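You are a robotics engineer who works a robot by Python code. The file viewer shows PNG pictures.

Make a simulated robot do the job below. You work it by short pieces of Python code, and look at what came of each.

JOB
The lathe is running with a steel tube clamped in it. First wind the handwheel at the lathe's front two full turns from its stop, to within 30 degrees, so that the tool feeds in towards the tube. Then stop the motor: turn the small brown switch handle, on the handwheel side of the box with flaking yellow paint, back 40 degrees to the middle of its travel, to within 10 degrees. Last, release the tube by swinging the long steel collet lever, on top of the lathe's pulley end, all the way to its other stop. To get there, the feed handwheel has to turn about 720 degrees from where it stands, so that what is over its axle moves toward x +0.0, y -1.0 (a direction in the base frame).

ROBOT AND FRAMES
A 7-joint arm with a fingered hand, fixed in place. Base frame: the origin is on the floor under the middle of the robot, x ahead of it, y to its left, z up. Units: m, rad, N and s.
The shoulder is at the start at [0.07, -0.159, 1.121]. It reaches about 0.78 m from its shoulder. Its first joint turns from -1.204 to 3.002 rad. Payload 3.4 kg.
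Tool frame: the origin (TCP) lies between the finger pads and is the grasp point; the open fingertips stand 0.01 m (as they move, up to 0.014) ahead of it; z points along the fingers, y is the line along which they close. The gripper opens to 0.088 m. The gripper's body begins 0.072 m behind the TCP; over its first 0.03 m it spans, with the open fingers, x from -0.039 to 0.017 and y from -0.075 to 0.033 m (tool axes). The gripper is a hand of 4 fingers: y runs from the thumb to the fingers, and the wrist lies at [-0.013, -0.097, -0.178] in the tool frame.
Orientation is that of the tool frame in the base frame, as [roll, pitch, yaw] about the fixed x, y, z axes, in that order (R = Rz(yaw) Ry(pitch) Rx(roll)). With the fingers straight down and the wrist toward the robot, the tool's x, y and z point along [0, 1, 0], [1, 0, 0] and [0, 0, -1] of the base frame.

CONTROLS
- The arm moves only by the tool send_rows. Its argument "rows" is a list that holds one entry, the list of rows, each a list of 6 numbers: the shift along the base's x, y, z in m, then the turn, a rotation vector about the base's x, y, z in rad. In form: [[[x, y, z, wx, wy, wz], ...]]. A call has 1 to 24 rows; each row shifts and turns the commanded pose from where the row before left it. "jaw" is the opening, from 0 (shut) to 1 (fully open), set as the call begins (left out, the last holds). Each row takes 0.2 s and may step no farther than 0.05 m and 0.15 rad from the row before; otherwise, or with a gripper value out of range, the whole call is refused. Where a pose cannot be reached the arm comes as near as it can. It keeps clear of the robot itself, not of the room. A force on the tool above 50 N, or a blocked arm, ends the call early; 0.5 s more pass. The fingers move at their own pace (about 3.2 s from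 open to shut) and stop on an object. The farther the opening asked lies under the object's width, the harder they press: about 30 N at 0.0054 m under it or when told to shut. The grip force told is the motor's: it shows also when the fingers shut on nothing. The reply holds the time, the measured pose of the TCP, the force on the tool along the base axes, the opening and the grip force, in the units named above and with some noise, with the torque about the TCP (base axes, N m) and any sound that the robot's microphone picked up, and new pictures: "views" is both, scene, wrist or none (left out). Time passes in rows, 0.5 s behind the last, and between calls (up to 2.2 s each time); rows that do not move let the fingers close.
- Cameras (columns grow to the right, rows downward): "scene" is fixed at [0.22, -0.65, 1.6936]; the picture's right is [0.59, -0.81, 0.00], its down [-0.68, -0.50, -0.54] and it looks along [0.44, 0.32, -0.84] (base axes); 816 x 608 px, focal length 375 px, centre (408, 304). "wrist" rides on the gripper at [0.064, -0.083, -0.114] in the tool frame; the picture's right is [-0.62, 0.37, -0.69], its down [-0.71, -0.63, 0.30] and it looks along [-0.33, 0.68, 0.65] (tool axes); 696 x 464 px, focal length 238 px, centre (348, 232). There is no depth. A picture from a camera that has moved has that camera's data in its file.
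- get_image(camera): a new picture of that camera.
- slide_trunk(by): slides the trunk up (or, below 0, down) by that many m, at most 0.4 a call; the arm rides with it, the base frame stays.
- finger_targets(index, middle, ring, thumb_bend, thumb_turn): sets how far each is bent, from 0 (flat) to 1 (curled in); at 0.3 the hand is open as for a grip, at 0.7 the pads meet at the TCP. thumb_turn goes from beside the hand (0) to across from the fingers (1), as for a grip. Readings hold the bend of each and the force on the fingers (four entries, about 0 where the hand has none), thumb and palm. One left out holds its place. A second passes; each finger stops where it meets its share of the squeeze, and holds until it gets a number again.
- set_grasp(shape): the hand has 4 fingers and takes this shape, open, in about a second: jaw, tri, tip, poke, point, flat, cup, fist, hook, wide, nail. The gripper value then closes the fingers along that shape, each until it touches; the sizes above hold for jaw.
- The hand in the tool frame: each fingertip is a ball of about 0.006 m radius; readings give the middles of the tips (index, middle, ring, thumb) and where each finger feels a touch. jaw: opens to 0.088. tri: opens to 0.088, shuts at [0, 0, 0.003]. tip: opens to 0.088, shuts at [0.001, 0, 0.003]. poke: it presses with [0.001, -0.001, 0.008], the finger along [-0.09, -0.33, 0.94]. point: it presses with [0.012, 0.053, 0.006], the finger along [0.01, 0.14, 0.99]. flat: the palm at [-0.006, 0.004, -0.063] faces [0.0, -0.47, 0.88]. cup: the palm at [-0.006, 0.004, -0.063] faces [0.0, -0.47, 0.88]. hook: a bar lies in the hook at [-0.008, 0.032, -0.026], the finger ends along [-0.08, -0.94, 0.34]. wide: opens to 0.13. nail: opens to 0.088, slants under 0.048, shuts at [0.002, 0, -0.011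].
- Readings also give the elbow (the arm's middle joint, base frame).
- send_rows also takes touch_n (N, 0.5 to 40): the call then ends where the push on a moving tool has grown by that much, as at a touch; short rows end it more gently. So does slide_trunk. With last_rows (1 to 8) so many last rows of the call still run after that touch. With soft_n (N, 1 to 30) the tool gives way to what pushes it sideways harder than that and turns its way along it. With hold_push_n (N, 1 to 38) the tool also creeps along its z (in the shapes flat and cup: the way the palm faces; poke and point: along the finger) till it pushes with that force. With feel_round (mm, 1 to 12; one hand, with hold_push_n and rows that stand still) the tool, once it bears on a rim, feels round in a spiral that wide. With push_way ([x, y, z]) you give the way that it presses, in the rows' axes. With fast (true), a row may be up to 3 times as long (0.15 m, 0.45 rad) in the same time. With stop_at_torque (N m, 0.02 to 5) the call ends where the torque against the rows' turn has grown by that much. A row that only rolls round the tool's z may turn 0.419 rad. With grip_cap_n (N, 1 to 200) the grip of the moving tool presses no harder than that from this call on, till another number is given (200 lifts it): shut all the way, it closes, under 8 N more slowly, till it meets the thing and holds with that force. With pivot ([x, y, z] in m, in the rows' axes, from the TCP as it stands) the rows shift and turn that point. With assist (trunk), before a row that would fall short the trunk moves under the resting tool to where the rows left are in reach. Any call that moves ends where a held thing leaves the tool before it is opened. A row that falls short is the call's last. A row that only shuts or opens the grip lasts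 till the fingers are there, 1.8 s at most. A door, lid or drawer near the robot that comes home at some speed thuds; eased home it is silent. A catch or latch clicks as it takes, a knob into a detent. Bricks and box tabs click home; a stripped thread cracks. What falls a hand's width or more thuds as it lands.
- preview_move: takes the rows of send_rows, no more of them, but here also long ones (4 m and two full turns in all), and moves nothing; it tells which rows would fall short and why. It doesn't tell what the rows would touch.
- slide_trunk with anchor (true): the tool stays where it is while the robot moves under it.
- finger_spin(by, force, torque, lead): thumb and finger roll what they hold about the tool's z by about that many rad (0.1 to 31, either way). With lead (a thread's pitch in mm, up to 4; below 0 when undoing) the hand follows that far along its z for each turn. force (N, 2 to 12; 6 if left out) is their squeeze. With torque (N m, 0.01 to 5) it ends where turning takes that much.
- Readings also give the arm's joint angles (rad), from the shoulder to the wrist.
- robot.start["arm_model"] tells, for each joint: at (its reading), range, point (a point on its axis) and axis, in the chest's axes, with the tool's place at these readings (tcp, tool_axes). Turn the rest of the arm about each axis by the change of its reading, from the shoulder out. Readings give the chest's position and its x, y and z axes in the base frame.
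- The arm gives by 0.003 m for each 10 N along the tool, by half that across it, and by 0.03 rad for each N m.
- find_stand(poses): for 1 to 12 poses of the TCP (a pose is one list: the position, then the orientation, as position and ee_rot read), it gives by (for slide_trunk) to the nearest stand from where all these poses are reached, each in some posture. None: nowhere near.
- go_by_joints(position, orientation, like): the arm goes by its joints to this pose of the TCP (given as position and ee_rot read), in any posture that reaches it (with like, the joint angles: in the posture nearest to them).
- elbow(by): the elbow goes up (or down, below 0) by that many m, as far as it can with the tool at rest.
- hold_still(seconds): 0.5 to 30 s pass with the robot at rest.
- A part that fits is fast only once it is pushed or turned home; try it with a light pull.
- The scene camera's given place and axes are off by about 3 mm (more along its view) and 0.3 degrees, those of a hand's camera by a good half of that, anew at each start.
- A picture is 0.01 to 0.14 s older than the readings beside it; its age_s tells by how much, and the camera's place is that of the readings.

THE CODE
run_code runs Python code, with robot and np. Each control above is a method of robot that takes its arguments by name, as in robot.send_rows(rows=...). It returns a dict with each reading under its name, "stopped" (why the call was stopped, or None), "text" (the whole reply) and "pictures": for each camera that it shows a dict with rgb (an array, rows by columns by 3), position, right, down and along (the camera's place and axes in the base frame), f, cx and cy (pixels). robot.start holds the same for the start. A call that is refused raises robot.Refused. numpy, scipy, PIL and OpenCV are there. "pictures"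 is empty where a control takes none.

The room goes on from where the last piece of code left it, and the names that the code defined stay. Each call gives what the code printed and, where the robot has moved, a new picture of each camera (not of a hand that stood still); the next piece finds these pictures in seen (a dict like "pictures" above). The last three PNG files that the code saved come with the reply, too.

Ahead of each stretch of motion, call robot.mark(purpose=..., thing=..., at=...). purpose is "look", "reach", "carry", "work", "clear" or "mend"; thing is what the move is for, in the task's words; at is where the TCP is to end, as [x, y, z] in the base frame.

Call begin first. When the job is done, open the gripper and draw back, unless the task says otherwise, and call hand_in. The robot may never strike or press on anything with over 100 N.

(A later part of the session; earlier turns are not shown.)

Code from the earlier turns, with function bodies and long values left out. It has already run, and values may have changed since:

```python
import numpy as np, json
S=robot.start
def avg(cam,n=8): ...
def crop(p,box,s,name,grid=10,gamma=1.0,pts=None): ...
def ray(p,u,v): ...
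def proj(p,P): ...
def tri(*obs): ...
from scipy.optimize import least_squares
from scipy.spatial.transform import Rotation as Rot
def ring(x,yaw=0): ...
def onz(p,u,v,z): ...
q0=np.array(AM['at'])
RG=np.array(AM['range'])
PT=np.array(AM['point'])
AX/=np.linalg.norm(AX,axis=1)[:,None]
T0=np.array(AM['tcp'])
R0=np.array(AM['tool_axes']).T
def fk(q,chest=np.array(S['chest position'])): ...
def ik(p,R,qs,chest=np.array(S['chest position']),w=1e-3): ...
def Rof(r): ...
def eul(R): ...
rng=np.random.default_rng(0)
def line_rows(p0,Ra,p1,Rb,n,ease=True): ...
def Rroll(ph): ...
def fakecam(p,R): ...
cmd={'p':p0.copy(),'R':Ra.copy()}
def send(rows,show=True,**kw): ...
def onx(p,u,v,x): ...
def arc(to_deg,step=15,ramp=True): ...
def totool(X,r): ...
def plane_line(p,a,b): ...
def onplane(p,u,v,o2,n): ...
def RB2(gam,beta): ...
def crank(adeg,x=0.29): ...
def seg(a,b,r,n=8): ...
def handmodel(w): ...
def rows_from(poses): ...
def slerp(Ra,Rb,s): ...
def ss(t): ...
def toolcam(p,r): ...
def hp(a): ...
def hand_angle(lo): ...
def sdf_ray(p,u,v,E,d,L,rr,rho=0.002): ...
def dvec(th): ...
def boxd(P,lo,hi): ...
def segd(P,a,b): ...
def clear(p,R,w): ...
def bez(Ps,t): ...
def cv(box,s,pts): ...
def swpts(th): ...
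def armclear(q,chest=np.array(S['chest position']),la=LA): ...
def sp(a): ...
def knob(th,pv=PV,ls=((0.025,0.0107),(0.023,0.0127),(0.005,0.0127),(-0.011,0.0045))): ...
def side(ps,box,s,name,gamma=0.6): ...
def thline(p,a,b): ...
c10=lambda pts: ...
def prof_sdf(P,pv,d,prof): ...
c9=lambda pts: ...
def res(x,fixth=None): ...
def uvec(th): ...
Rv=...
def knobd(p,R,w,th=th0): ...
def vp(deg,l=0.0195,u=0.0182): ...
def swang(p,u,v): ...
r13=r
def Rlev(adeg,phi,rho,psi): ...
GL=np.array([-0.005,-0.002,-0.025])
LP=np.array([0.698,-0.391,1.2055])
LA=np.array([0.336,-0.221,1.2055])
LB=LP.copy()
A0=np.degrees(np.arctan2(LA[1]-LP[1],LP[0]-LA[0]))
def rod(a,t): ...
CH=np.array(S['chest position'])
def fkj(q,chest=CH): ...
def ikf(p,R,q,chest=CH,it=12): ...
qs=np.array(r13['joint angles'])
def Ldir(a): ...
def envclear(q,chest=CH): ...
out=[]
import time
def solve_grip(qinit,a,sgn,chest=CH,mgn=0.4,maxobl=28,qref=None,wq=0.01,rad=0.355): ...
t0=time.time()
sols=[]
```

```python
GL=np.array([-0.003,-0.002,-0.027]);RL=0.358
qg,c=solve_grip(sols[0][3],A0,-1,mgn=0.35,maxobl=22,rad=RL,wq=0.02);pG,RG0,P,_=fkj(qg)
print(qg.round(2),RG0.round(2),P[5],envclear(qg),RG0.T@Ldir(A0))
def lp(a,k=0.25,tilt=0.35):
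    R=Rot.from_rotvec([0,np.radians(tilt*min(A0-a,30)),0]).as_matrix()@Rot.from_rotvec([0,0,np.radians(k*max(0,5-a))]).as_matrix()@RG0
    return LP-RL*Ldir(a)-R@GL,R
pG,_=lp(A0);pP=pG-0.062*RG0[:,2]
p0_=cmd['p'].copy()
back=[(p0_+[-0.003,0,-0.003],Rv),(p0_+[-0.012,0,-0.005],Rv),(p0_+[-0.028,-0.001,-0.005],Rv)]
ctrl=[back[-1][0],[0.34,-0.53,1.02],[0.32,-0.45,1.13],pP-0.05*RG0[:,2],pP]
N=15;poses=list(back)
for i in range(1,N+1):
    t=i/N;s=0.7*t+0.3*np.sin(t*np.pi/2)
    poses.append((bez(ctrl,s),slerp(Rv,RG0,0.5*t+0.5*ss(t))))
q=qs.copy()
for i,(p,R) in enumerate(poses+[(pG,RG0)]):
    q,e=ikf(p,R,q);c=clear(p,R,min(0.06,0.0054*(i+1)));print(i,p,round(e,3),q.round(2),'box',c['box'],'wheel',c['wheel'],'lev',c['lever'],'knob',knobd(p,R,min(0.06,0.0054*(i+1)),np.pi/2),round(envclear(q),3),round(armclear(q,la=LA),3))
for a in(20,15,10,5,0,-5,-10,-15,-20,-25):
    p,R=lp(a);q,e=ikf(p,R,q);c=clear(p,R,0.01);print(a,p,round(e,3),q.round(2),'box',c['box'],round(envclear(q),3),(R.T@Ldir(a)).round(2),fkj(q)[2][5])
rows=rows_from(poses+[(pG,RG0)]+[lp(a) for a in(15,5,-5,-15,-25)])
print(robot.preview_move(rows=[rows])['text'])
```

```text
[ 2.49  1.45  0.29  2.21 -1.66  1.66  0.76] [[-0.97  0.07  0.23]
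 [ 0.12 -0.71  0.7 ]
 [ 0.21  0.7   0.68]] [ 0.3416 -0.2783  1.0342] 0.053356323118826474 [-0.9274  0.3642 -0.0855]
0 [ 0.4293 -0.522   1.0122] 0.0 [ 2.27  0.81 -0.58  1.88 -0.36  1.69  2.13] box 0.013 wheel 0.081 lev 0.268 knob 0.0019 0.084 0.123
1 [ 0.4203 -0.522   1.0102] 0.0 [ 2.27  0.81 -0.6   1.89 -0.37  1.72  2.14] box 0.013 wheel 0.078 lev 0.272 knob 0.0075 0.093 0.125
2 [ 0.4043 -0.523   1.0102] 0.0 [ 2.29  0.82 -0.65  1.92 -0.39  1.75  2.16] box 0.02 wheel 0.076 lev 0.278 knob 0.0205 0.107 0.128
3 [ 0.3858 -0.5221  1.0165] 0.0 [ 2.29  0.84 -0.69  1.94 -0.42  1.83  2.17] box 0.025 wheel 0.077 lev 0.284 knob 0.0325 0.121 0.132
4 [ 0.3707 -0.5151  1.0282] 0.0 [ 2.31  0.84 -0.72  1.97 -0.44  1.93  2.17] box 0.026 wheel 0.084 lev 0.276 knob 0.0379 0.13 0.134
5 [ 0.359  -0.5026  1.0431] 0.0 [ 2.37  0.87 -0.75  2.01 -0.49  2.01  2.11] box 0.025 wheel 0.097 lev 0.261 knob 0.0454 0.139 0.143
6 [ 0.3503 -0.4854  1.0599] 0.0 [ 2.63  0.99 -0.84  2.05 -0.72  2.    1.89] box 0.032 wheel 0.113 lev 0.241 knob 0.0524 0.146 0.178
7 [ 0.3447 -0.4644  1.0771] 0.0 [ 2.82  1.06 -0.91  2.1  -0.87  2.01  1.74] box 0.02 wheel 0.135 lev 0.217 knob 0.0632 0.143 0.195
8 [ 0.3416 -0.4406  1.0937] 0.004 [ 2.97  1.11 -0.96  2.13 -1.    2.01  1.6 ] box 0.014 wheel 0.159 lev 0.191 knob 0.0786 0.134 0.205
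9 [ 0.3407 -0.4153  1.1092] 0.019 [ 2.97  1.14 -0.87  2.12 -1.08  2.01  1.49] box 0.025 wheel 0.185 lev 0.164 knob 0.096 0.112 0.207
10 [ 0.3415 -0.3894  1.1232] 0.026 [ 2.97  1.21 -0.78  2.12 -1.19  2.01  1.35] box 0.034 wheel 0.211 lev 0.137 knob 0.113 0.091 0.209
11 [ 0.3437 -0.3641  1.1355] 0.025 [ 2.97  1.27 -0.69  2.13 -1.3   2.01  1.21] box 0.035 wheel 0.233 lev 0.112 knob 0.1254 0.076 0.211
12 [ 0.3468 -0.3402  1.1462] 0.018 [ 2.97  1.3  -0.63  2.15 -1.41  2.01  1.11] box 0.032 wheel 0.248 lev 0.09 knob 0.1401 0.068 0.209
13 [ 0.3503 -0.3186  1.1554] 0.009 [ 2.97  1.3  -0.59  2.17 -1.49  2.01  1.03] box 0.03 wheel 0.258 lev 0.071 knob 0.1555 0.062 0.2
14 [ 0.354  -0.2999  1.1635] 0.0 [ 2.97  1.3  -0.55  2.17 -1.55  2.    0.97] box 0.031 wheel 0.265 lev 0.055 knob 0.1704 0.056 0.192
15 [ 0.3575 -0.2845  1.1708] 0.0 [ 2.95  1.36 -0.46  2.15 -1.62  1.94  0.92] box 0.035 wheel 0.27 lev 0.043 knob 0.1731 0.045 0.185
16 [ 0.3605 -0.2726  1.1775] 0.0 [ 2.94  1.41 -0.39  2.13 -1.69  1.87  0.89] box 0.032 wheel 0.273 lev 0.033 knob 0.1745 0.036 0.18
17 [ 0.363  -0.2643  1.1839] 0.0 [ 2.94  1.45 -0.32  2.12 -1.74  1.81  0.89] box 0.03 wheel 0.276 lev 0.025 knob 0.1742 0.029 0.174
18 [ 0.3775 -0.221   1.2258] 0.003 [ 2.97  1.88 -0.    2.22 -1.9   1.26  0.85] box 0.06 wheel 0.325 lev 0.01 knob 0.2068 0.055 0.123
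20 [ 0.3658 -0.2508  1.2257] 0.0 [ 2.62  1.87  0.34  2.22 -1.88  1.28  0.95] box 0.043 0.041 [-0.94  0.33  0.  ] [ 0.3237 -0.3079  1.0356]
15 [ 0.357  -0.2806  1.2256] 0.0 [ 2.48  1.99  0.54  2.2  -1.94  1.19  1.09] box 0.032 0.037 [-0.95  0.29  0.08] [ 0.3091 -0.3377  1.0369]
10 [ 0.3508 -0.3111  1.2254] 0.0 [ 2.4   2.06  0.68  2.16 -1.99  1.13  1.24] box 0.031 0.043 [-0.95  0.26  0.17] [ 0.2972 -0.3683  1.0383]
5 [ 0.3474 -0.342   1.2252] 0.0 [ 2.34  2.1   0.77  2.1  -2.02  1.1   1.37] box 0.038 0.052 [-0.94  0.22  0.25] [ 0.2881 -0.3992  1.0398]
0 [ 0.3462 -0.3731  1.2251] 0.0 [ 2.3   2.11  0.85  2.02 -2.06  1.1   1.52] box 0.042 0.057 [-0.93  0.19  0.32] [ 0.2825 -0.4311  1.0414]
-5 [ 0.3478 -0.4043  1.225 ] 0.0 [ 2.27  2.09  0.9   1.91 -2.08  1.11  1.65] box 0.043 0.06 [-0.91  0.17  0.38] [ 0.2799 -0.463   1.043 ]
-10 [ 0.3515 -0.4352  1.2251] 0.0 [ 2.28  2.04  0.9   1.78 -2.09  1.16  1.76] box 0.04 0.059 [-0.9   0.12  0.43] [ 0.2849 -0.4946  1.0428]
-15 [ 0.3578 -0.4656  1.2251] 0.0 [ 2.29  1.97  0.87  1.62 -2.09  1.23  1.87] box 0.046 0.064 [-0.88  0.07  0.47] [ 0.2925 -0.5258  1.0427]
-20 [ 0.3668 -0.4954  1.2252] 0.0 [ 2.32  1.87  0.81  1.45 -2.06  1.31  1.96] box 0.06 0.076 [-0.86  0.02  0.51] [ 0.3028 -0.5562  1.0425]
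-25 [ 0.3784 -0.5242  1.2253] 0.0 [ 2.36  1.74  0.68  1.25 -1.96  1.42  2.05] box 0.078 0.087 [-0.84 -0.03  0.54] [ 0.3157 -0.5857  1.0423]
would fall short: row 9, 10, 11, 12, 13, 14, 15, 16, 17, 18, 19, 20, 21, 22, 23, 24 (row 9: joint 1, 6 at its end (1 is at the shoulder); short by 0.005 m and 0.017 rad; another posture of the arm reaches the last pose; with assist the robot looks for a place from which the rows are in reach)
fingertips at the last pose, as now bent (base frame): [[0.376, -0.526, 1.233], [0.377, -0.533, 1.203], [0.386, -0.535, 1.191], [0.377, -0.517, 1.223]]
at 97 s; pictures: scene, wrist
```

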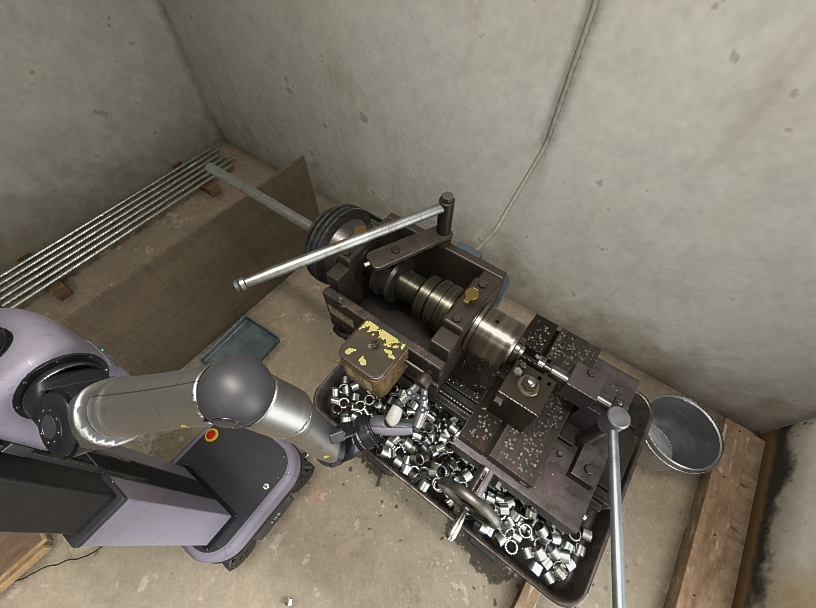

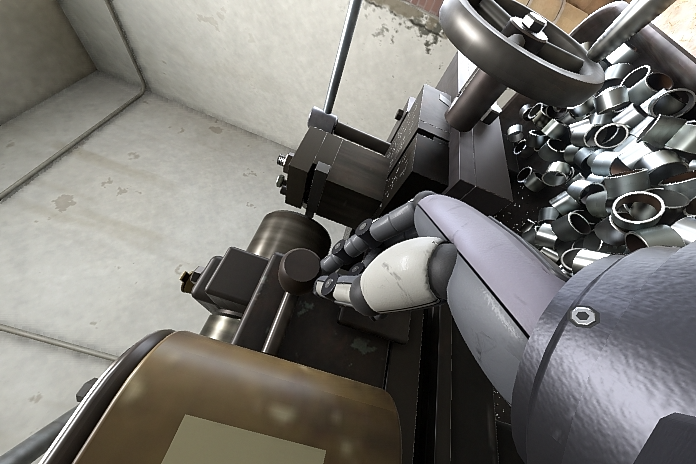

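```python
HM={w:handmodel(w) for w in(0.03,0.06)}
def fastclear(q,w):
    p,R,P,J=fkj(q);Hp,Hr=HM[w];X=p+Hp[::2]@R.T;Hr=Hr[::2]
    X=np.r_[X,[p+R@np.array([0.069,-0.094,-0.124])],P[3]+(P[5]-P[3])*np.linspace(0.5,1,4)[:,None],[p+R@np.array([-0.012,-0.054,-0.121])]];Hr=np.r_[Hr,0.022,[0.045]*4,0.038]
    return (boxd(X,[0.385,-0.468,0.98],[0.47,-0.368,1.076])-Hr).min(),(segd(X,LA,LB)-0.011-Hr).min(),(np.linalg.norm(X-[0.44,-0.522,1.036],axis=1)-0.018-Hr).min(),p,R,J
qb=qs.copy()
for p,R in back: qb,_=ikf(p,R,qb)
qP,_=ikf(pP,RG0,qg,it=40);print(qP.round(2))
TS=np.linspace(0,1,13)[1:]
def rs(x):
    c=[qb,x[:7],x[7:14],x[14:21]];o=[]
    for t in TS:
        q=bez(c,t);b,l,k,p,R,J=fastclear(q,0.03 if t<0.25 else 0.06)
        nv=np.linalg.svd(J)[2][-1];dq=(bez(c,t)-bez(c,t-0.01))/0.01
        o+=[20*max(0,min(0.03,0.02+0.05*t)-b),20*max(0,0.022-l),20*max(0,0.02-k),3*max(0,q[5]-1.8),max(0,q[3]-2.25),max(0,q[0]-2.7),0.3*abs(nv@dq)]
    o+=list(30*(p-pP))+list(10*Rot.from_matrix(R@RG0.T).as_rotvec())
    o+=list(0.2*np.diff(np.array(c),axis=0).ravel())
    return np.array(o)
x0=np.r_[qb+(qP-qb)/3,qb+2*(qP-qb)/3,qP]
t0=time.time();f=least_squares(rs,x0,max_nfev=60);print(f.cost,time.time()-t0)
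cq=[qb,f.x[:7],f.x[7:14],f.x[14:21]]
N=15;tr=[]
for i in range(1,N+1):
    t=i/N;s=0.7*t+0.3*np.sin(t*np.pi/2);p,R,_,_=fkj(bez(cq,s));tr.append((p,Rot.from_matrix(R).as_matrix()))
tr[-1]=(pP,Rot.from_matrix(RG0).as_matrix())
poses=back+tr;q=qs.copy()
for i,(p,R) in enumerate(poses+[(0.5*(pG+pP),RG0),(pG,RG0)]):
    q,e=ikf(p,R,q);w=min(0.06,0.0054*(i+1));c=clear(p,R,w);print(i,p,round(e,3),q.round(2),'box',c['box'],'wheel',c['wheel'],'lev',c['lever'],'knob',knobd(p,R,w,np.pi/2),round(envclear(q),3),round(armclear(q,la=LA),3))
rows=rows_from(poses+[(pG,RG0)]+[lp(a) for a in(15,5,-5,-15,-25)])
print(max(np.linalg.norm(w[:3]) for w in rows[:18]),max(np.linalg.norm(w[3:]) for w in rows[:18]))
print(robot.preview_move(rows=[rows])['text'])
```

```text
[ 2.52  1.74  0.25  2.12 -1.89  1.55  0.95]
0.0796991470937746 2.7679879665374756
0 [ 0.4293 -0.522   1.0122] 0.0 [ 2.27  0.81 -0.58  1.88 -0.36  1.69  2.13] box 0.013 wheel 0.081 lev 0.268 knob 0.0019 0.084 0.123
1 [ 0.4203 -0.522   1.0102] 0.0 [ 2.27  0.81 -0.6   1.89 -0.37  1.72  2.14] box 0.013 wheel 0.078 lev 0.272 knob 0.0075 0.093 0.125
2 [ 0.4043 -0.523   1.0102] 0.0 [ 2.29  0.82 -0.65  1.92 -0.39  1.75  2.16] box 0.02 wheel 0.076 lev 0.278 knob 0.0205 0.107 0.128
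3 [ 0.3366 -0.5185  0.9177] 0.0 [ 2.13  0.96 -0.64  2.   -0.45  1.75  2.16] box 0.075 wheel 0.09 lev 0.326 knob 0.1297 0.147 0.149
4 [ 0.2758 -0.499   0.8583] 0.0 [ 2.    1.08 -0.61  2.06 -0.52  1.75  2.15] box 0.149 wheel 0.141 lev 0.36 knob 0.2133 0.166 0.168
5 [ 0.2325 -0.4715  0.8233] 0.0 [ 1.89  1.18 -0.56  2.12 -0.6   1.75  2.13] box 0.2 wheel 0.196 lev 0.38 knob 0.2701 0.18 0.184
6 [ 0.2103 -0.4411  0.8056] 0.0 [ 1.8   1.26 -0.49  2.16 -0.69  1.75  2.08] box 0.226 wheel 0.239 lev 0.388 knob 0.3034 0.196 0.195
7 [ 0.2081 -0.4113  0.8009] 0.0 [ 1.74  1.32 -0.41  2.2  -0.79  1.75  2.02] box 0.229 wheel 0.265 lev 0.387 knob 0.3171 0.21 0.202
8 [ 0.2225 -0.3841  0.8074] 0.0 [ 1.7   1.37 -0.32  2.23 -0.89  1.75  1.95] box 0.214 wheel 0.278 lev 0.377 knob 0.3157 0.222 0.208
9 [ 0.2484 -0.3601  0.8249] 0.0 [ 1.68  1.41 -0.22  2.25 -0.99  1.75  1.86] box 0.188 wheel 0.281 lev 0.36 knob 0.3021 0.229 0.211
10 [ 0.2799 -0.3395  0.8531] 0.0 [ 1.67  1.41 -0.12  2.26 -1.08  1.78  1.78] box 0.156 wheel 0.28 lev 0.329 knob 0.271 0.226 0.21
11 [ 0.3117 -0.3219  0.8911] 0.0 [ 1.72  1.36 -0.06  2.26 -1.15  1.84  1.69] box 0.112 wheel 0.279 lev 0.287 knob 0.2365 0.211 0.206
12 [ 0.3393 -0.3068  0.9369] 0.0 [ 1.82  1.31 -0.06  2.25 -1.21  1.91  1.59] box 0.058 wheel 0.279 lev 0.243 knob 0.2063 0.191 0.199
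13 [ 0.3597 -0.294   0.9875] 0.0 [ 1.96  1.26 -0.07  2.23 -1.27  1.98  1.46] box 0.03 wheel 0.281 lev 0.197 knob 0.1863 0.163 0.191
14 [ 0.3717 -0.2833  1.0398] 0.0 [ 2.13  1.24 -0.09  2.21 -1.36  2.01  1.32] box 0.03 wheel 0.29 lev 0.148 knob 0.177 0.134 0.188
15 [ 0.3753 -0.2747  1.0912] 0.0 [ 2.31  1.25 -0.12  2.19 -1.46  2.01  1.16] box 0.031 wheel 0.297 lev 0.09 knob 0.1779 0.101 0.191
16 [ 0.3719 -0.2683  1.1395] 0.0 [ 2.5   1.25 -0.15  2.15 -1.55  2.01  1.01] box 0.033 wheel 0.287 lev 0.046 knob 0.1838 0.061 0.183
17 [ 0.363  -0.2643  1.1839] 0.0 [ 2.7   1.26 -0.19  2.12 -1.63  2.01  0.86] box 0.03 wheel 0.276 lev 0.025 knob 0.1742 0.029 0.163
18 [ 0.3703 -0.2427  1.2048] 0.0 [ 2.68  1.23 -0.1   2.17 -1.59  1.95  0.81] box 0.044 wheel 0.3 lev 0.01 knob 0.1903 0.04 0.138
19 [ 0.3775 -0.221   1.2258] 0.0 [ 2.65  1.2   0.02  2.21 -1.53  1.9   0.76] box 0.06 wheel 0.325 lev 0.01 knob 0.2068 0.053 0.111
0.11467339710393659 0.27730000418350703
every row is in reach
fingertips at the last pose, as now bent (base frame): [[0.376, -0.526, 1.233], [0.377, -0.533, 1.203], [0.386, -0.535, 1.191], [0.376, -0.517, 1.223]]
at 97 s; pictures: scene, wrist
```

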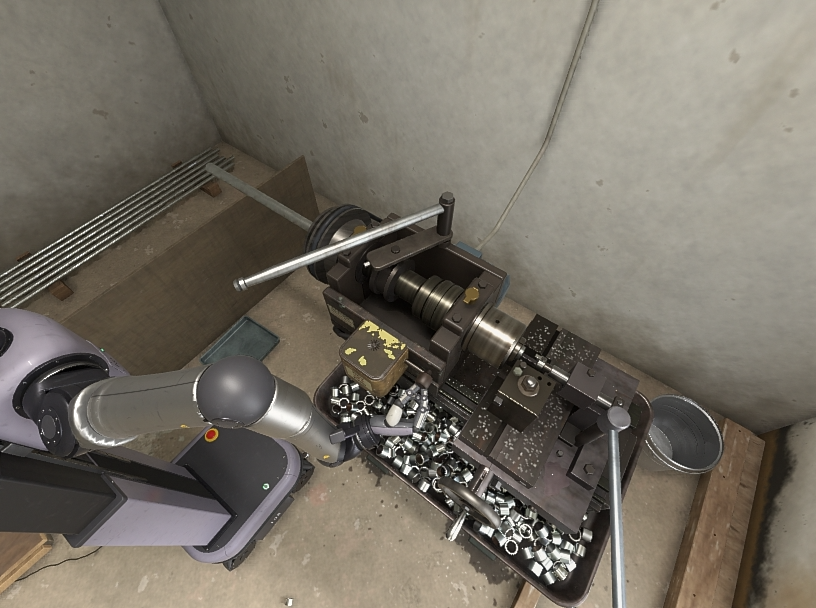

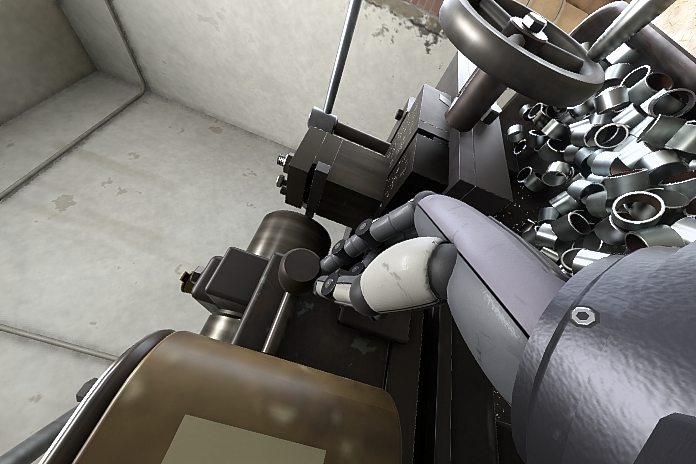

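```python
TS=np.linspace(0,1,17)[1:]
def rs(x):
    c=[qb]+list(x.reshape(-1,7));o=[];pl,Rl=back[-1]
    for t in TS:
        q=bez(c,t);b,l,k,p,R,J=fastclear(q,0.03 if t<0.25 else 0.06)
        nv=np.linalg.svd(J)[2][-1];dq=(bez(c,t)-bez(c,t-0.01))/0.01
        o+=[30*max(0,min(0.028,0.018+0.05*t)-b),30*max(0,0.022-l),30*max(0,0.018-k),3*max(0,q[5]-1.85),2*max(0,q[3]-2.3),max(0,q[0]-2.8),0.15*abs(nv@dq)]
        o+=list(8*(p-pl))+list(1.2*Rot.from_matrix(R@Rl.T).as_rotvec());pl,Rl=p,R
    o+=list(60*(p-pP))+list(20*Rot.from_matrix(R@RG0.T).as_rotvec())
    o+=list(0.2*np.diff(np.array(c),axis=0).ravel())
    return np.array(o)
x0=np.concatenate([qb+(qP-qb)*t+np.array([0.3,-0.3,0,0,0,0,0])*np.sin(np.pi*t) for t in(.25,.5,.75,1)])
t0=time.time();f=least_squares(rs,x0,max_nfev=100);print(f.cost,time.time()-t0)
cq=[qb]+list(f.x.reshape(-1,7))
N=15;tr=[]
for i in range(1,N+1):
    t=i/N;s=0.7*t+0.3*ss(t);p,R,_,_=fkj(bez(cq,s));tr.append((p,Rot.from_matrix(R).as_matrix()))
RG0=Rot.from_matrix(RG0).as_matrix();tr[-1]=(pP,RG0)
poses=back+tr;q=qs.copy()
for i,(p,R) in enumerate(poses+[(0.5*(pG+pP),RG0),(pG,RG0)]):
    q,e=ikf(p,R,q);w=min(0.06,0.0054*(i+1));c=clear(p,R,w);print(i,p,round(e,3),q.round(2),'box',c['box'],'head',c['head'],'lev',c['lever'],'knob',knobd(p,R,w,np.pi/2),round(envclear(q),3),round(armclear(q,la=LA),3),R[:,2].round(2))
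rows=rows_from(poses+[(pG,RG0)]+[lp(a) for a in(15,5,-5,-15,-25)])
print(max(np.linalg.norm(w[:3]) for w in rows[:18]),max(np.linalg.norm(w[3:]) for w in rows[:18]),sum(np.linalg.norm(w[3:]) for w in rows[:18]))
print(robot.preview_move(rows=[rows])['text'])
```

```text
0.7785835076458635 5.7076733112335205
0 [ 0.4293 -0.522   1.0122] 0.0 [ 2.27  0.81 -0.58  1.88 -0.36  1.69  2.13] box 0.013 head 0.021 lev 0.268 knob 0.0019 0.084 0.123 [0.88 0.07 0.47]
1 [ 0.4203 -0.522   1.0102] 0.0 [ 2.27  0.81 -0.6   1.89 -0.37  1.72  2.14] box 0.013 head 0.029 lev 0.272 knob 0.0075 0.093 0.125 [0.88 0.07 0.47]
2 [ 0.4043 -0.523   1.0102] 0.0 [ 2.29  0.82 -0.65  1.92 -0.39  1.75  2.16] box 0.02 head 0.045 lev 0.278 knob 0.0205 0.107 0.128 [0.88 0.07 0.47]
3 [ 0.3841 -0.5155  0.9967] 0.0 [ 2.27  0.86 -0.66  1.96 -0.45  1.81  2.21] box 0.021 head 0.064 lev 0.292 knob 0.0431 0.126 0.135 [0.87 0.07 0.49]
4 [ 0.3686 -0.4964  0.978 ] 0.0 [ 2.22  0.9  -0.64  2.   -0.52  1.87  2.23] box 0.016 head 0.078 lev 0.295 knob 0.066 0.136 0.14 [0.86 0.09 0.5 ]
5 [ 0.3579 -0.4671  0.9594] 0.0 [ 2.14  0.94 -0.58  2.04 -0.6   1.94  2.22] box 0.028 head 0.087 lev 0.291 knob 0.0912 0.14 0.144 [0.85 0.12 0.52]
6 [ 0.3512 -0.4307  0.9463] 0.0 [ 2.06  0.98 -0.49  2.09 -0.7   2.01  2.16] box 0.038 head 0.092 lev 0.282 knob 0.118 0.141 0.149 [0.83 0.15 0.54]
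7 [ 0.3473 -0.3922  0.9428] 0.0 [ 2.08  1.11 -0.41  2.14 -0.91  1.99  1.99] box 0.043 head 0.093 lev 0.266 knob 0.1429 0.163 0.172 [0.8  0.2  0.57]
8 [ 0.3453 -0.3565  0.9505] 0.0 [ 2.03  1.18 -0.3   2.18 -1.05  2.01  1.85] box 0.036 head 0.092 lev 0.246 knob 0.1627 0.171 0.181 [0.75 0.24 0.61]
9 [ 0.3445 -0.3272  0.968 ] 0.0 [ 2.    1.25 -0.2   2.22 -1.19  2.01  1.69] box 0.024 head 0.089 lev 0.221 knob 0.1745 0.176 0.191 [0.69 0.29 0.66]
10 [ 0.3443 -0.3057  0.9927] 0.0 [ 1.99  1.31 -0.11  2.25 -1.31  2.01  1.53] box 0.028 head 0.086 lev 0.194 knob 0.1808 0.174 0.198 [0.62 0.34 0.7 ]
11 [ 0.3444 -0.2914  1.0212] 0.0 [ 2.02  1.36 -0.05  2.26 -1.41  2.01  1.37] box 0.034 head 0.084 lev 0.168 knob 0.1842 0.168 0.204 [0.55 0.39 0.74]
12 [ 0.345  -0.2826  1.0508] 0.0 [ 2.11  1.39 -0.05  2.26 -1.49  2.01  1.23] box 0.038 head 0.083 lev 0.142 knob 0.1849 0.154 0.207 [0.48 0.44 0.76]
13 [ 0.3463 -0.2773  1.0798] 0.0 [ 2.26  1.4  -0.1   2.25 -1.55  2.01  1.11] box 0.04 head 0.085 lev 0.111 knob 0.1895 0.135 0.209 [0.42 0.49 0.76]
14 [ 0.3489 -0.274   1.1076] 0.0 [ 2.42  1.39 -0.16  2.23 -1.59  2.01  1.01] box 0.039 head 0.096 lev 0.084 knob 0.1858 0.11 0.209 [0.37 0.55 0.75]
15 [ 0.3527 -0.2714  1.1341] 0.0 [ 2.55  1.36 -0.2   2.2  -1.62  2.    0.94] box 0.035 head 0.099 lev 0.06 knob 0.1863 0.081 0.199 [0.32 0.6  0.73]
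16 [ 0.3576 -0.2683  1.1594] 0.0 [ 2.64  1.31 -0.2   2.16 -1.63  2.01  0.89] box 0.044 head 0.101 lev 0.038 knob 0.1864 0.052 0.181 [0.27 0.65 0.71]
17 [ 0.363  -0.2643  1.1839] 0.0 [ 2.7   1.26 -0.19  2.12 -1.63  2.    0.86] box 0.03 head 0.088 lev 0.025 knob 0.1742 0.029 0.163 [0.23 0.7  0.68]
18 [ 0.3703 -0.2427  1.2048] 0.0 [ 2.68  1.24 -0.1   2.17 -1.59  1.94  0.81] box 0.044 head 0.082 lev 0.01 knob 0.1903 0.04 0.138 [0.23 0.7  0.68]
19 [ 0.3775 -0.221   1.2258] 0.0 [ 2.65  1.21  0.02  2.21 -1.53  1.9   0.76] box 0.06 head 0.079 lev 0.01 knob 0.2068 0.053 0.112 [0.23 0.7  0.68]
0.039192829042617075 0.17558184117398642 1.797484393360829
every row is in reach
fingertips at the last pose, as now bent (base frame): [[0.376, -0.527, 1.233], [0.377, -0.533, 1.203], [0.386, -0.535, 1.191], [0.376, -0.518, 1.223]]
at 97 s; pictures: scene, wrist
```

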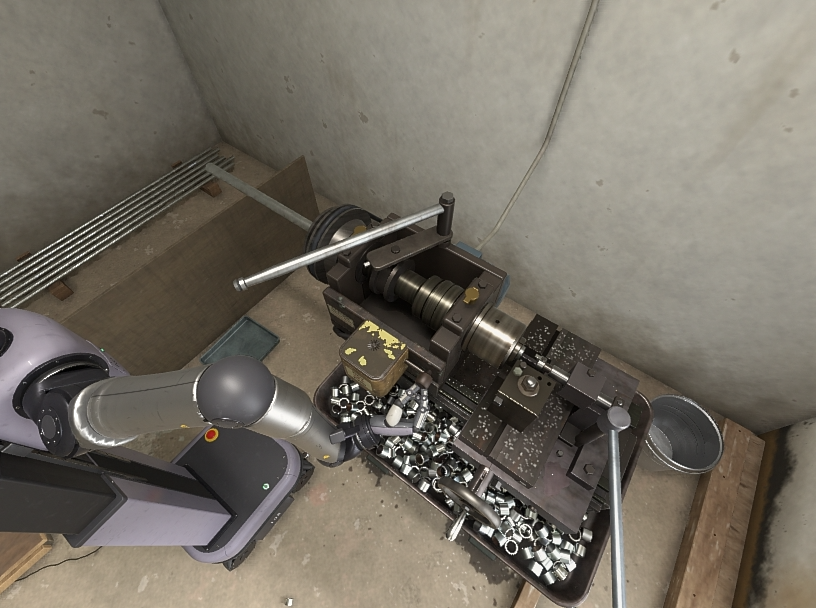

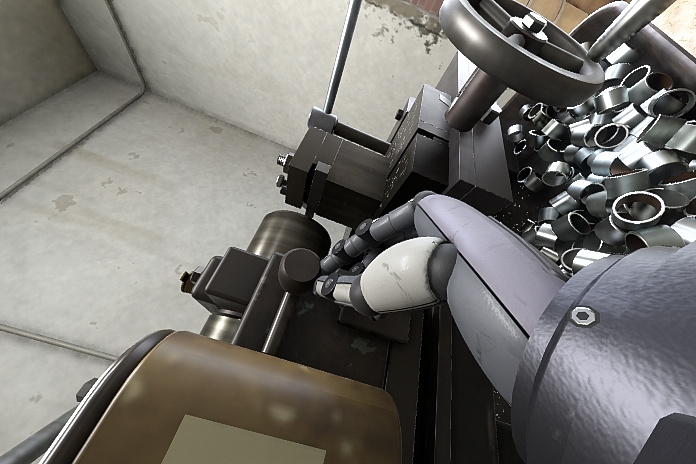

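```python
planA=dict(poses=poses,RG0=RG0,pG=pG,pP=pP)
def solve2(qinit,a,maxobl=22):
    L=Ldir(a);tgt=LP-RL*L;la=LP-0.4*L
    def r_(q):
        p,R,P,_=fkj(q)
        return np.r_[10*(p+R@GL-tgt),3*max(0,np.arccos(np.clip(-R[:,0]@L,-1,1))-np.radians(maxobl)),np.maximum(0,np.array([.25,.4,.4,.3,.35,.3,.4])-np.minimum(q-RG[:,0],RG[:,1]-q)),5*max(0,0.05-armclear(q,CH,la)),0.03*(q-qs)]
    return least_squares(r_,qinit,max_nfev=80).x
qg=solve2(sols[1][3],A0);_,RT,P,_=fkj(qg);RG0=Rot.from_matrix(RT).as_matrix();print(qg.round(2),RG0.round(2),P[3],P[5],RG0.T@Ldir(A0))
def lp(a,k=0.0):
    R=Rot.from_rotvec([0,0,np.radians(k*(A0-a))]).as_matrix()@RG0
    return LP-RL*Ldir(a)-R@GL,R
pG,_=lp(A0);pP=pG-0.062*RG0[:,2];qP,_=ikf(pP,RG0,qg,it=40)
x0=np.concatenate([qb+(qP-qb)*t for t in(.25,.5,.75,1)])
f=least_squares(rs,x0,max_nfev=100);print(f.cost)
cq=[qb]+list(f.x.reshape(-1,7))
N=21;tr=[]
for i in range(1,N+1):
    t=i/N;s=0.85*t+0.15*ss(t);p,R,_,_=fkj(bez(cq,s));tr.append((p,Rot.from_matrix(R).as_matrix()))
tr[-1]=(pP,RG0)
poses=back+tr;q=qs.copy()
for i,(p,R) in enumerate(poses+[(0.5*(pG+pP),RG0),(pG,RG0)]):
    q,e=ikf(p,R,q);w=min(0.06,0.0054*(i+1));c=clear(p,R,w);print(i,p,round(e,3),q.round(2),'box',c['box'],'head',c['head'],'lev',c['lever'],'knob',knobd(p,R,w,np.pi/2),round(envclear(q),3),round(armclear(q,la=LA),3),R[:,2].round(2))
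for a in(15,5,-5,-15,-25):
    p,R=lp(a);q,e=ikf(p,R,q);print(a,p,round(e,3),q.round(2),(R.T@Ldir(a)).round(2),fkj(q)[2][5])
rows=rows_from(poses)
print(max(np.linalg.norm(w[:3]) for w in rows),max(np.linalg.norm(w[3:]) for w in rows),sum(np.linalg.norm(w[:3]) for w in rows),sum(np.linalg.norm(w[3:]) for w in rows))
```

```text
[ 2.86 -0.05 -0.63  1.57 -2.52  1.79  1.53] [[-0.82  0.41 -0.41]
 [ 0.44  0.9   0.02]
 [ 0.37 -0.17 -0.91]] [ 0.1707 -0.1626  1.3838] [ 0.4086 -0.3321  1.3526] [-0.9266 -0.0085 -0.376 ]
1.1637752142408142
0 [ 0.4293 -0.522   1.0122] 0.0 [ 2.27  0.81 -0.58  1.88 -0.36  1.69  2.13] box 0.013 head 0.021 lev 0.268 knob 0.0019 0.084 0.123 [0.88 0.07 0.47]
1 [ 0.4203 -0.522   1.0102] 0.0 [ 2.27  0.81 -0.6   1.89 -0.37  1.72  2.14] box 0.013 head 0.029 lev 0.272 knob 0.0075 0.093 0.125 [0.88 0.07 0.47]
2 [ 0.4043 -0.523   1.0102] 0.0 [ 2.29  0.82 -0.65  1.92 -0.39  1.75  2.16] box 0.02 head 0.045 lev 0.278 knob 0.0205 0.107 0.128 [0.88 0.07 0.47]
3 [ 0.397  -0.5279  1.0257] 0.0 [ 2.32  0.78 -0.77  1.92 -0.48  1.75  2.23] box 0.029 head 0.051 lev 0.279 knob 0.0203 0.12 0.125 [0.89 0.15 0.44]
4 [ 0.3914 -0.5289  1.0416] 0.0 [ 2.35  0.73 -0.87  1.91 -0.57  1.76  2.31] box 0.032 head 0.056 lev 0.272 knob 0.0183 0.127 0.121 [0.88 0.24 0.41]
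5 [ 0.3877 -0.5257  1.0577] 0.0 [ 2.36  0.69 -0.96  1.9  -0.65  1.78  2.37] box 0.031 head 0.058 lev 0.262 knob 0.0184 0.133 0.117 [0.87 0.33 0.37]
6 [ 0.3863 -0.5187  1.0736] 0.0 [ 2.36  0.65 -1.03  1.88 -0.74  1.82  2.42] box 0.023 head 0.058 lev 0.249 knob 0.0182 0.137 0.113 [0.84 0.42 0.34]
7 [ 0.3868 -0.508   1.0893] 0.0 [ 2.37  0.61 -1.08  1.86 -0.82  1.86  2.45] box 0.02 head 0.056 lev 0.234 knob 0.0202 0.139 0.108 [0.8  0.52 0.3 ]
8 [ 0.3887 -0.4942  1.1048] 0.0 [ 2.36  0.57 -1.13  1.82 -0.9   1.91  2.48] box 0.029 head 0.054 lev 0.216 knob 0.0281 0.138 0.103 [0.74 0.62 0.26]
9 [ 0.3917 -0.478   1.1202] 0.0 [ 2.36  0.54 -1.16  1.79 -0.97  1.96  2.48] box 0.026 head 0.056 lev 0.198 knob 0.0405 0.136 0.097 [0.67 0.71 0.21]
10 [ 0.395  -0.46    1.1355] 0.0 [ 2.37  0.5  -1.19  1.74 -1.05  2.01  2.47] box 0.031 head 0.062 lev 0.18 knob 0.0557 0.133 0.094 [0.58 0.8  0.15]
11 [ 0.3983 -0.4409  1.1507] 0.0 [ 2.44  0.48 -1.18  1.7  -1.19  2.    2.42] box 0.045 head 0.072 lev 0.162 knob 0.0691 0.132 0.103 [0.48 0.88 0.08]
12 [ 0.4011 -0.4213  1.1658] 0.0 [ 2.49  0.45 -1.17  1.65 -1.3   2.01  2.37] box 0.056 head 0.085 lev 0.137 knob 0.0872 0.13 0.108 [ 0.37  0.93 -0.  ]
13 [ 0.4034 -0.4017  1.1806] 0.0 [ 2.53  0.42 -1.15  1.6  -1.41  2.01  2.32] box 0.074 head 0.1 lev 0.112 knob 0.1111 0.131 0.114 [ 0.26  0.96 -0.1 ]
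14 [ 0.4048 -0.3824  1.1949] 0.0 [ 2.57  0.38 -1.13  1.55 -1.51  2.01  2.26] box 0.096 head 0.115 lev 0.088 knob 0.1375 0.136 0.12 [ 0.15  0.96 -0.21]
15 [ 0.4056 -0.3636  1.2084] 0.0 [ 2.61  0.34 -1.1   1.5  -1.61  2.01  2.2 ] box 0.111 head 0.13 lev 0.068 knob 0.1587 0.147 0.125 [ 0.06  0.94 -0.33]
16 [ 0.4057 -0.3455  1.2207] 0.0 [ 2.64  0.29 -1.07  1.45 -1.7   2.01  2.13] box 0.127 head 0.144 lev 0.052 knob 0.1812 0.165 0.129 [-0.03  0.89 -0.45]
17 [ 0.4052 -0.3279  1.2315] 0.0 [ 2.67  0.24 -1.04  1.41 -1.78  2.01  2.06] box 0.143 head 0.156 lev 0.038 knob 0.2066 0.187 0.134 [-0.1   0.81 -0.57]
18 [ 0.404  -0.3109  1.2402] 0.0 [ 2.7   0.19 -1.    1.37 -1.87  2.01  1.98] box 0.154 head 0.166 lev 0.027 knob 0.2331 0.212 0.139 [-0.16  0.71 -0.68]
19 [ 0.4023 -0.2945  1.2462] 0.0 [ 2.72  0.14 -0.96  1.33 -1.96  2.01  1.9 ] box 0.165 head 0.173 lev 0.021 knob 0.2593 0.237 0.144 [-0.21  0.59 -0.78]
20 [ 0.3998 -0.2787  1.2491] 0.0 [ 2.74  0.08 -0.92  1.31 -2.06  2.01  1.82] box 0.173 head 0.176 lev 0.02 knob 0.2838 0.237 0.148 [-0.26  0.46 -0.85]
21 [ 0.3965 -0.2635  1.2486] 0.0 [ 2.75  0.03 -0.86  1.29 -2.16  2.    1.75] box 0.18 head 0.175 lev 0.02 knob 0.2972 0.232 0.152 [-0.3   0.31 -0.9 ]
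22 [ 0.3921 -0.2493  1.2447] 0.0 [ 2.76 -0.02 -0.8   1.28 -2.28  2.01  1.68] box 0.185 head 0.171 lev 0.022 knob 0.3053 0.224 0.151 [-0.35  0.17 -0.92]
23 [ 0.3866 -0.2362  1.2382] 0.0 [ 2.77 -0.05 -0.7   1.28 -2.42  2.01  1.63] box 0.188 head 0.167 lev 0.025 knob 0.3123 0.213 0.148 [-0.41  0.02 -0.91]
24 [ 0.374  -0.2358  1.2099] 0.0 [ 2.8  -0.09 -0.7   1.44 -2.44  1.92  1.54] box 0.166 head 0.146 lev 0.017 knob 0.2986 0.192 0.134 [-0.41  0.02 -0.91]
25 [ 0.3613 -0.2353  1.1816] 0.0 [ 2.83 -0.11 -0.7   1.58 -2.46  1.84  1.47] box 0.148 head 0.129 lev 0.013 knob 0.2875 0.171 0.11 [-0.41  0.02 -0.91]
15 [ 0.3396 -0.2948  1.1816] 0.0 [ 2.82  0.01 -0.79  1.52 -2.57  1.87  1.37] [-0.9   0.17 -0.4 ] [ 0.3826 -0.3899  1.3556]
5 [ 0.3287 -0.3563  1.1816] 0.0 [ 2.78  0.17 -0.86  1.36 -2.66  1.93  1.31] [-0.85  0.33 -0.41] [ 0.3718 -0.4514  1.3556]
-5 [ 0.3287 -0.4187  1.1816] 0.0 [ 2.76  0.41 -0.79  1.07 -2.8   2.01  1.36] [-0.77  0.49 -0.41] [ 0.3718 -0.5138  1.3556]
-15 [ 0.3396 -0.4801  1.1816] 0.109 [ 2.78  0.55 -0.77  0.92 -2.86  2.01  1.37] [-0.67  0.63 -0.39] [ 0.3491 -0.5533  1.3583]
-25 [ 0.3609 -0.5388  1.1816] 0.349 [ 2.75  1.37  0.96  0.75 -2.86  2.01  2.04] [-0.55  0.75 -0.36] [ 0.2831 -0.6274  1.3263]
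0.02488503876245521 0.18169758340803643 0.4481184710231538 3.1257292996271175
at 97 s; pictures: none, as the robot has not moved
```

```python
def iku(p,R,q,it=3):
    for _ in range(it):
        a,b,_,J=fkj(q);E=R@b.T;e=np.r_[p-a,0.15*np.array([E[2,1]-E[1,2],E[0,2]-E[2,0],E[1,0]-E[0,1]])]
        q=q+J.T@np.linalg.solve(J@J.T+1e-5*np.eye(6),e)
    return q
RA=planA['RG0'];rvA=Rot.from_matrix(RA@Rv.T).as_rotvec()
def expm(v): n=np.linalg.norm(v);return np.eye(3) if n<1e-12 else rod(v/n,n)
def build(x,ts):
    Rf=expm(x[0:3])@Rv;pG=LP-RL*Ldir(A0)-Rf@GL;pP=pG-0.06*Rf[:,2];b=back[-1][0]
    cp=[b,x[3:6],x[6:9],x[9:12],pP];cr=[np.zeros(3),x[12:15],x[15:18],x[0:3]]
    tr=[(bez(cp,t),expm(bez(cr,t))@Rv) for t in ts]
    def lp(a):
        R=expm(x[18:21]*(A0-a)/40)@Rf;return LP-RL*Ldir(a)-R@GL,R
    return tr,lp
TS=np.linspace(0,1,13)[1:]
def rs(x):
    tr,lp=build(x,TS);q=qb;o=[];pl,Rl=back[-1]
    for i,(p,R) in enumerate(tr+[lp(a) for a in(A0,15,5,-5,-15)]):
        q=iku(p,R,q);b,l,k,_,_,_=fastclear(q,0.03 if(i<3 or i>12) else 0.06)
        o+=[50*max(0,(0.022 if i<2 else 0.03)-b),30*max(0,0.02-l)*(i<12),30*max(0,0.018-k),6*max(0,q[5]-1.9),4*max(0,q[3]-2.35),4*max(0,q[0]-2.85)]
        o+=list(8*(p-pl))+list(1.2*Rot.from_matrix(R@Rl.T).as_rotvec());pl,Rl=p,R
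    for a in(A0,5,-15): o.append(4*max(0,np.arccos(-lp(a)[1][:,0]@Ldir(a))-np.radians(27)))
    return np.array(o)
b=back[-1][0];best=None
for cps in([[0.35,-0.52,1.02],[0.32,-0.43,1.08],[0.34,-0.32,1.12]],[[0.34,-0.51,0.98],[0.32,-0.35,0.95],[0.34,-0.28,1.08]],[[0.36,-0.54,1.08],[0.39,-0.45,1.18],[0.37,-0.33,1.18]]):
    t0=time.time();f=least_squares(rs,np.r_[rvA,np.ravel(cps),rvA/3,2*rvA/3,0,0.17,0],max_nfev=25);print(f.cost,time.time()-t0,f.x[3:12])
    if best is None or f.cost<best.cost: best=f
N=15;tr,lp=build(best.x,[0.7*t+0.3*ss(t) for t in np.linspace(0,1,N+1)[1:]])
poses=back+tr;q=qs.copy();pG,RG0=lp(A0);pP=tr[-1][0]
for i,(p,R) in enumerate(poses+[(0.5*(pG+pP),RG0),(pG,RG0)]):
    q,e=ikf(p,R,q);w=min(0.06,0.0054*(i+1));c=clear(p,R,w);print(i,p,round(e,3),q.round(2),'box',c['box'],'head',c['head'],'lev',c['lever'],'knob',knobd(p,R,w,np.pi/2),round(envclear(q),3),round(armclear(q,la=LA),3),R[:,2].round(2))
for a in(A0,20,15,10,5,0,-5,-15,-25):
    p,R=lp(a);q,e=ikf(p,R,q);print(round(a),p,round(e,3),q.round(2),clear(p,R,0.01)['box'],round(envclear(q),3),(R.T@Ldir(a)).round(2),fkj(q)[2][5])
rows=rows_from(poses)
print(max(np.linalg.norm(w[:3]) for w in rows),max(np.linalg.norm(w[3:]) for w in rows),sum(np.linalg.norm(w[:3]) for w in rows),sum(np.linalg.norm(w[3:]) for w in rows))
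print(robot.preview_move(rows=[rows_from(poses+[(pG,RG0)]+[lp(a) for a in(15,5,-5,-15,-25)])])['text'])
```

```text
2.4141410014858913 4.995142459869385 [ 0.4091 -0.6441  0.852   0.5069 -0.5928  1.35    0.4243 -0.3836  1.1119]
3.8274314360549413 7.524460554122925 [ 0.3904 -0.5753  1.1358  0.4103 -0.3573  1.1787  0.3681 -0.4244  1.1623]
4.449913450277444 6.066742658615112 [ 0.4212 -0.6511  0.8443  0.4928 -0.572   1.3488  0.4285 -0.3893  1.1298]
0 [ 0.4293 -0.522   1.0122] 0.0 [ 2.27  0.81 -0.58  1.88 -0.36  1.69  2.13] box 0.013 head 0.021 lev 0.268 knob 0.0019 0.084 0.123 [0.88 0.07 0.47]
1 [ 0.4203 -0.522   1.0102] 0.0 [ 2.27  0.81 -0.6   1.89 -0.37  1.72  2.14] box 0.013 head 0.029 lev 0.272 knob 0.0075 0.093 0.125 [0.88 0.07 0.47]
2 [ 0.4043 -0.523   1.0102] 0.0 [ 2.29  0.82 -0.65  1.92 -0.39  1.75  2.16] box 0.02 head 0.045 lev 0.278 knob 0.0205 0.107 0.128 [0.88 0.07 0.47]
3 [ 0.4065 -0.5449  0.9876] 0.0 [ 2.02  1.02 -0.4   1.57 -0.57  1.84  2.23] box 0.045 head 0.039 lev 0.313 knob 0.0364 0.108 0.155 [0.77 0.22 0.61]
4 [ 0.4115 -0.5634  0.9811] 0.0 [ 1.64  1.1  -0.05  1.19 -0.65  1.87  2.36] box 0.067 head 0.04 lev 0.33 knob 0.046 0.108 0.173 [0.63 0.35 0.7 ]
5 [ 0.4188 -0.5761  0.9914] 0.0 [ 1.29  1.05  0.19  0.8  -0.59  1.88  2.55] box 0.081 head 0.044 lev 0.332 knob 0.0434 0.101 0.18 [0.49 0.47 0.73]
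6 [ 0.4274 -0.5813  1.016 ] 0.0 [ 0.95  0.95  0.35  0.29 -0.45  1.78  2.74] box 0.087 head 0.045 lev 0.321 knob 0.0305 0.1 0.194 [0.38 0.57 0.73]
7 [ 0.4358 -0.5775  1.0498] 0.009 [ 1.08  0.98  0.27  0.32 -0.5   1.84  2.75] box 0.083 head 0.041 lev 0.299 knob 0.0174 0.086 0.187 [0.31 0.66 0.69]
8 [ 0.4424 -0.5645  1.0869] 0.001 [ 1.11  0.98  0.23  0.2  -0.54  1.8   2.76] box 0.07 head 0.038 lev 0.27 knob 0.0205 0.076 0.186 [0.28 0.73 0.62]
9 [ 0.4459 -0.5426  1.1214] 0.011 [ 1.09  0.98  0.21  0.03 -0.56  1.74  2.77] box 0.055 head 0.052 lev 0.237 knob 0.0317 0.073 0.187 [0.28 0.79 0.54]
10 [ 0.4453 -0.5128  1.1491] 0.033 [ 1.21  1.    0.12  0.03 -0.64  1.76  2.73] box 0.048 head 0.046 lev 0.205 knob 0.0343 0.07 0.181 [0.31 0.84 0.45]
11 [ 0.4402 -0.4772  1.1679] 0.061 [ 1.32  1.01  0.03  0.03 -0.73  1.78  2.68] box 0.048 head 0.06 lev 0.172 knob 0.0376 0.067 0.175 [0.35 0.87 0.34]
12 [ 0.4308 -0.4379  1.1782] 0.093 [ 1.41  1.   -0.05  0.03 -0.8   1.8   2.61] box 0.032 head 0.082 lev 0.14 knob 0.055 0.062 0.17 [0.4  0.89 0.23]
13 [ 0.418  -0.3974  1.1825] 0.126 [ 1.48  0.99 -0.12  0.03 -0.86  1.84  2.54] box 0.03 head 0.103 lev 0.11 knob 0.0812 0.056 0.165 [0.43 0.9  0.12]
14 [ 0.403  -0.3582  1.1848] 0.158 [ 1.55  0.98 -0.19  0.03 -0.91  1.89  2.47] box 0.047 head 0.121 lev 0.08 knob 0.1116 0.05 0.159 [0.45 0.89 0.03]
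15 [ 0.3872 -0.3224  1.1891] 0.185 [ 1.62  0.95 -0.24  0.03 -0.95  1.93  2.4 ] box 0.066 head 0.139 lev 0.053 knob 0.1427 0.047 0.152 [ 0.45  0.89 -0.06]
16 [ 0.3721 -0.2917  1.1986] 0.206 [ 1.72  0.92 -0.3   0.03 -0.99  1.97  2.35] box 0.086 head 0.154 lev 0.032 knob 0.1721 0.052 0.142 [ 0.45  0.89 -0.13]
17 [ 0.3586 -0.2668  1.2147] 0.219 [ 1.83  0.89 -0.36  0.03 -1.03  2.    2.33] box 0.107 head 0.173 lev 0.024 knob 0.1969 0.07 0.131 [ 0.43  0.88 -0.18]
18 [ 0.3715 -0.2403  1.2092] 0.229 [ 1.79  0.81 -0.35  0.03 -1.    1.96  2.29] box 0.095 head 0.16 lev 0.007 knob 0.1974 0.05 0.117 [ 0.43  0.88 -0.18]
19 [ 0.3844 -0.2137  1.2038] 0.238 [ 1.75  0.73 -0.35  0.03 -0.98  1.92  2.25] box 0.089 head 0.152 lev 0.009 knob 0.2001 0.036 0.102 [ 0.43  0.88 -0.18]
25 [ 0.3844 -0.2137  1.2038] 0.238 [ 1.75  0.73 -0.36  0.03 -0.97  1.92  2.25] 0.089 0.036 [-0.86  0.51  0.01] [ 0.4893 -0.5446  1.1872]
20 [ 0.3717 -0.2433  1.2066] 0.231 [ 1.7   0.81 -0.31  0.03 -0.9   1.96  2.3 ] 0.082 0.024 [-0.83  0.55  0.08] [ 0.4608 -0.5766  1.1623]
15 [ 0.362  -0.2732  1.2094] 0.22 [ 1.65  0.88 -0.26  0.03 -0.83  1.98  2.36] 0.081 0.025 [-0.81  0.56  0.16] [ 0.4334 -0.6023  1.1401]
10 [ 0.3549 -0.3041  1.2121] 0.207 [ 1.59  0.94 -0.21  0.03 -0.77  1.99  2.43] 0.08 0.037 [-0.8   0.56  0.23] [ 0.4078 -0.6225  1.1199]
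5 [ 0.3504 -0.3358  1.2148] 0.192 [ 1.54  0.98 -0.16  0.03 -0.7   1.99  2.5 ] 0.078 0.052 [-0.78  0.54  0.3 ] [ 0.3854 -0.6376  1.1018]
0 [ 0.3486 -0.368   1.2174] 0.176 [ 1.48  1.02 -0.11  0.03 -0.64  1.97  2.58] 0.074 0.066 [-0.78  0.51  0.37] [ 0.3672 -0.6483  1.0857]
-5 [ 0.3496 -0.4005  1.2198] 0.159 [ 1.43  1.04 -0.06  0.03 -0.58  1.93  2.65] 0.069 0.077 [-0.78  0.46  0.43] [ 0.3536 -0.6551  1.0717]
-15 [ 0.3596 -0.4653  1.2242] 0.125 [ 1.35  1.06  0.04  0.03 -0.47  1.81  2.78] 0.065 0.088 [-0.8   0.32  0.51] [ 0.3401 -0.66    1.0501]
-25 [ 0.3801 -0.5281  1.2278] 0.092 [ 1.31  1.05  0.11  0.03 -0.4   1.65  2.89] 0.073 0.084 [-0.84  0.15  0.52] [ 0.3432 -0.6564  1.0378]
0.04266917915076934 0.2317283895878642 0.5567454955086745 2.0369259037167176
would fall short: row 8 (row 8: the arm is stretched; short by 0.02 m and 0.07 rad; another posture of the arm reaches the last pose; with assist the robot looks for a place from which the rows are in reach)
fingertips at the last pose, as now bent (base frame): [[0.379, -0.532, 1.236], [0.375, -0.532, 1.205], [0.381, -0.529, 1.192], [0.376, -0.521, 1.227]]
at 97 s; pictures: scene, wrist
```

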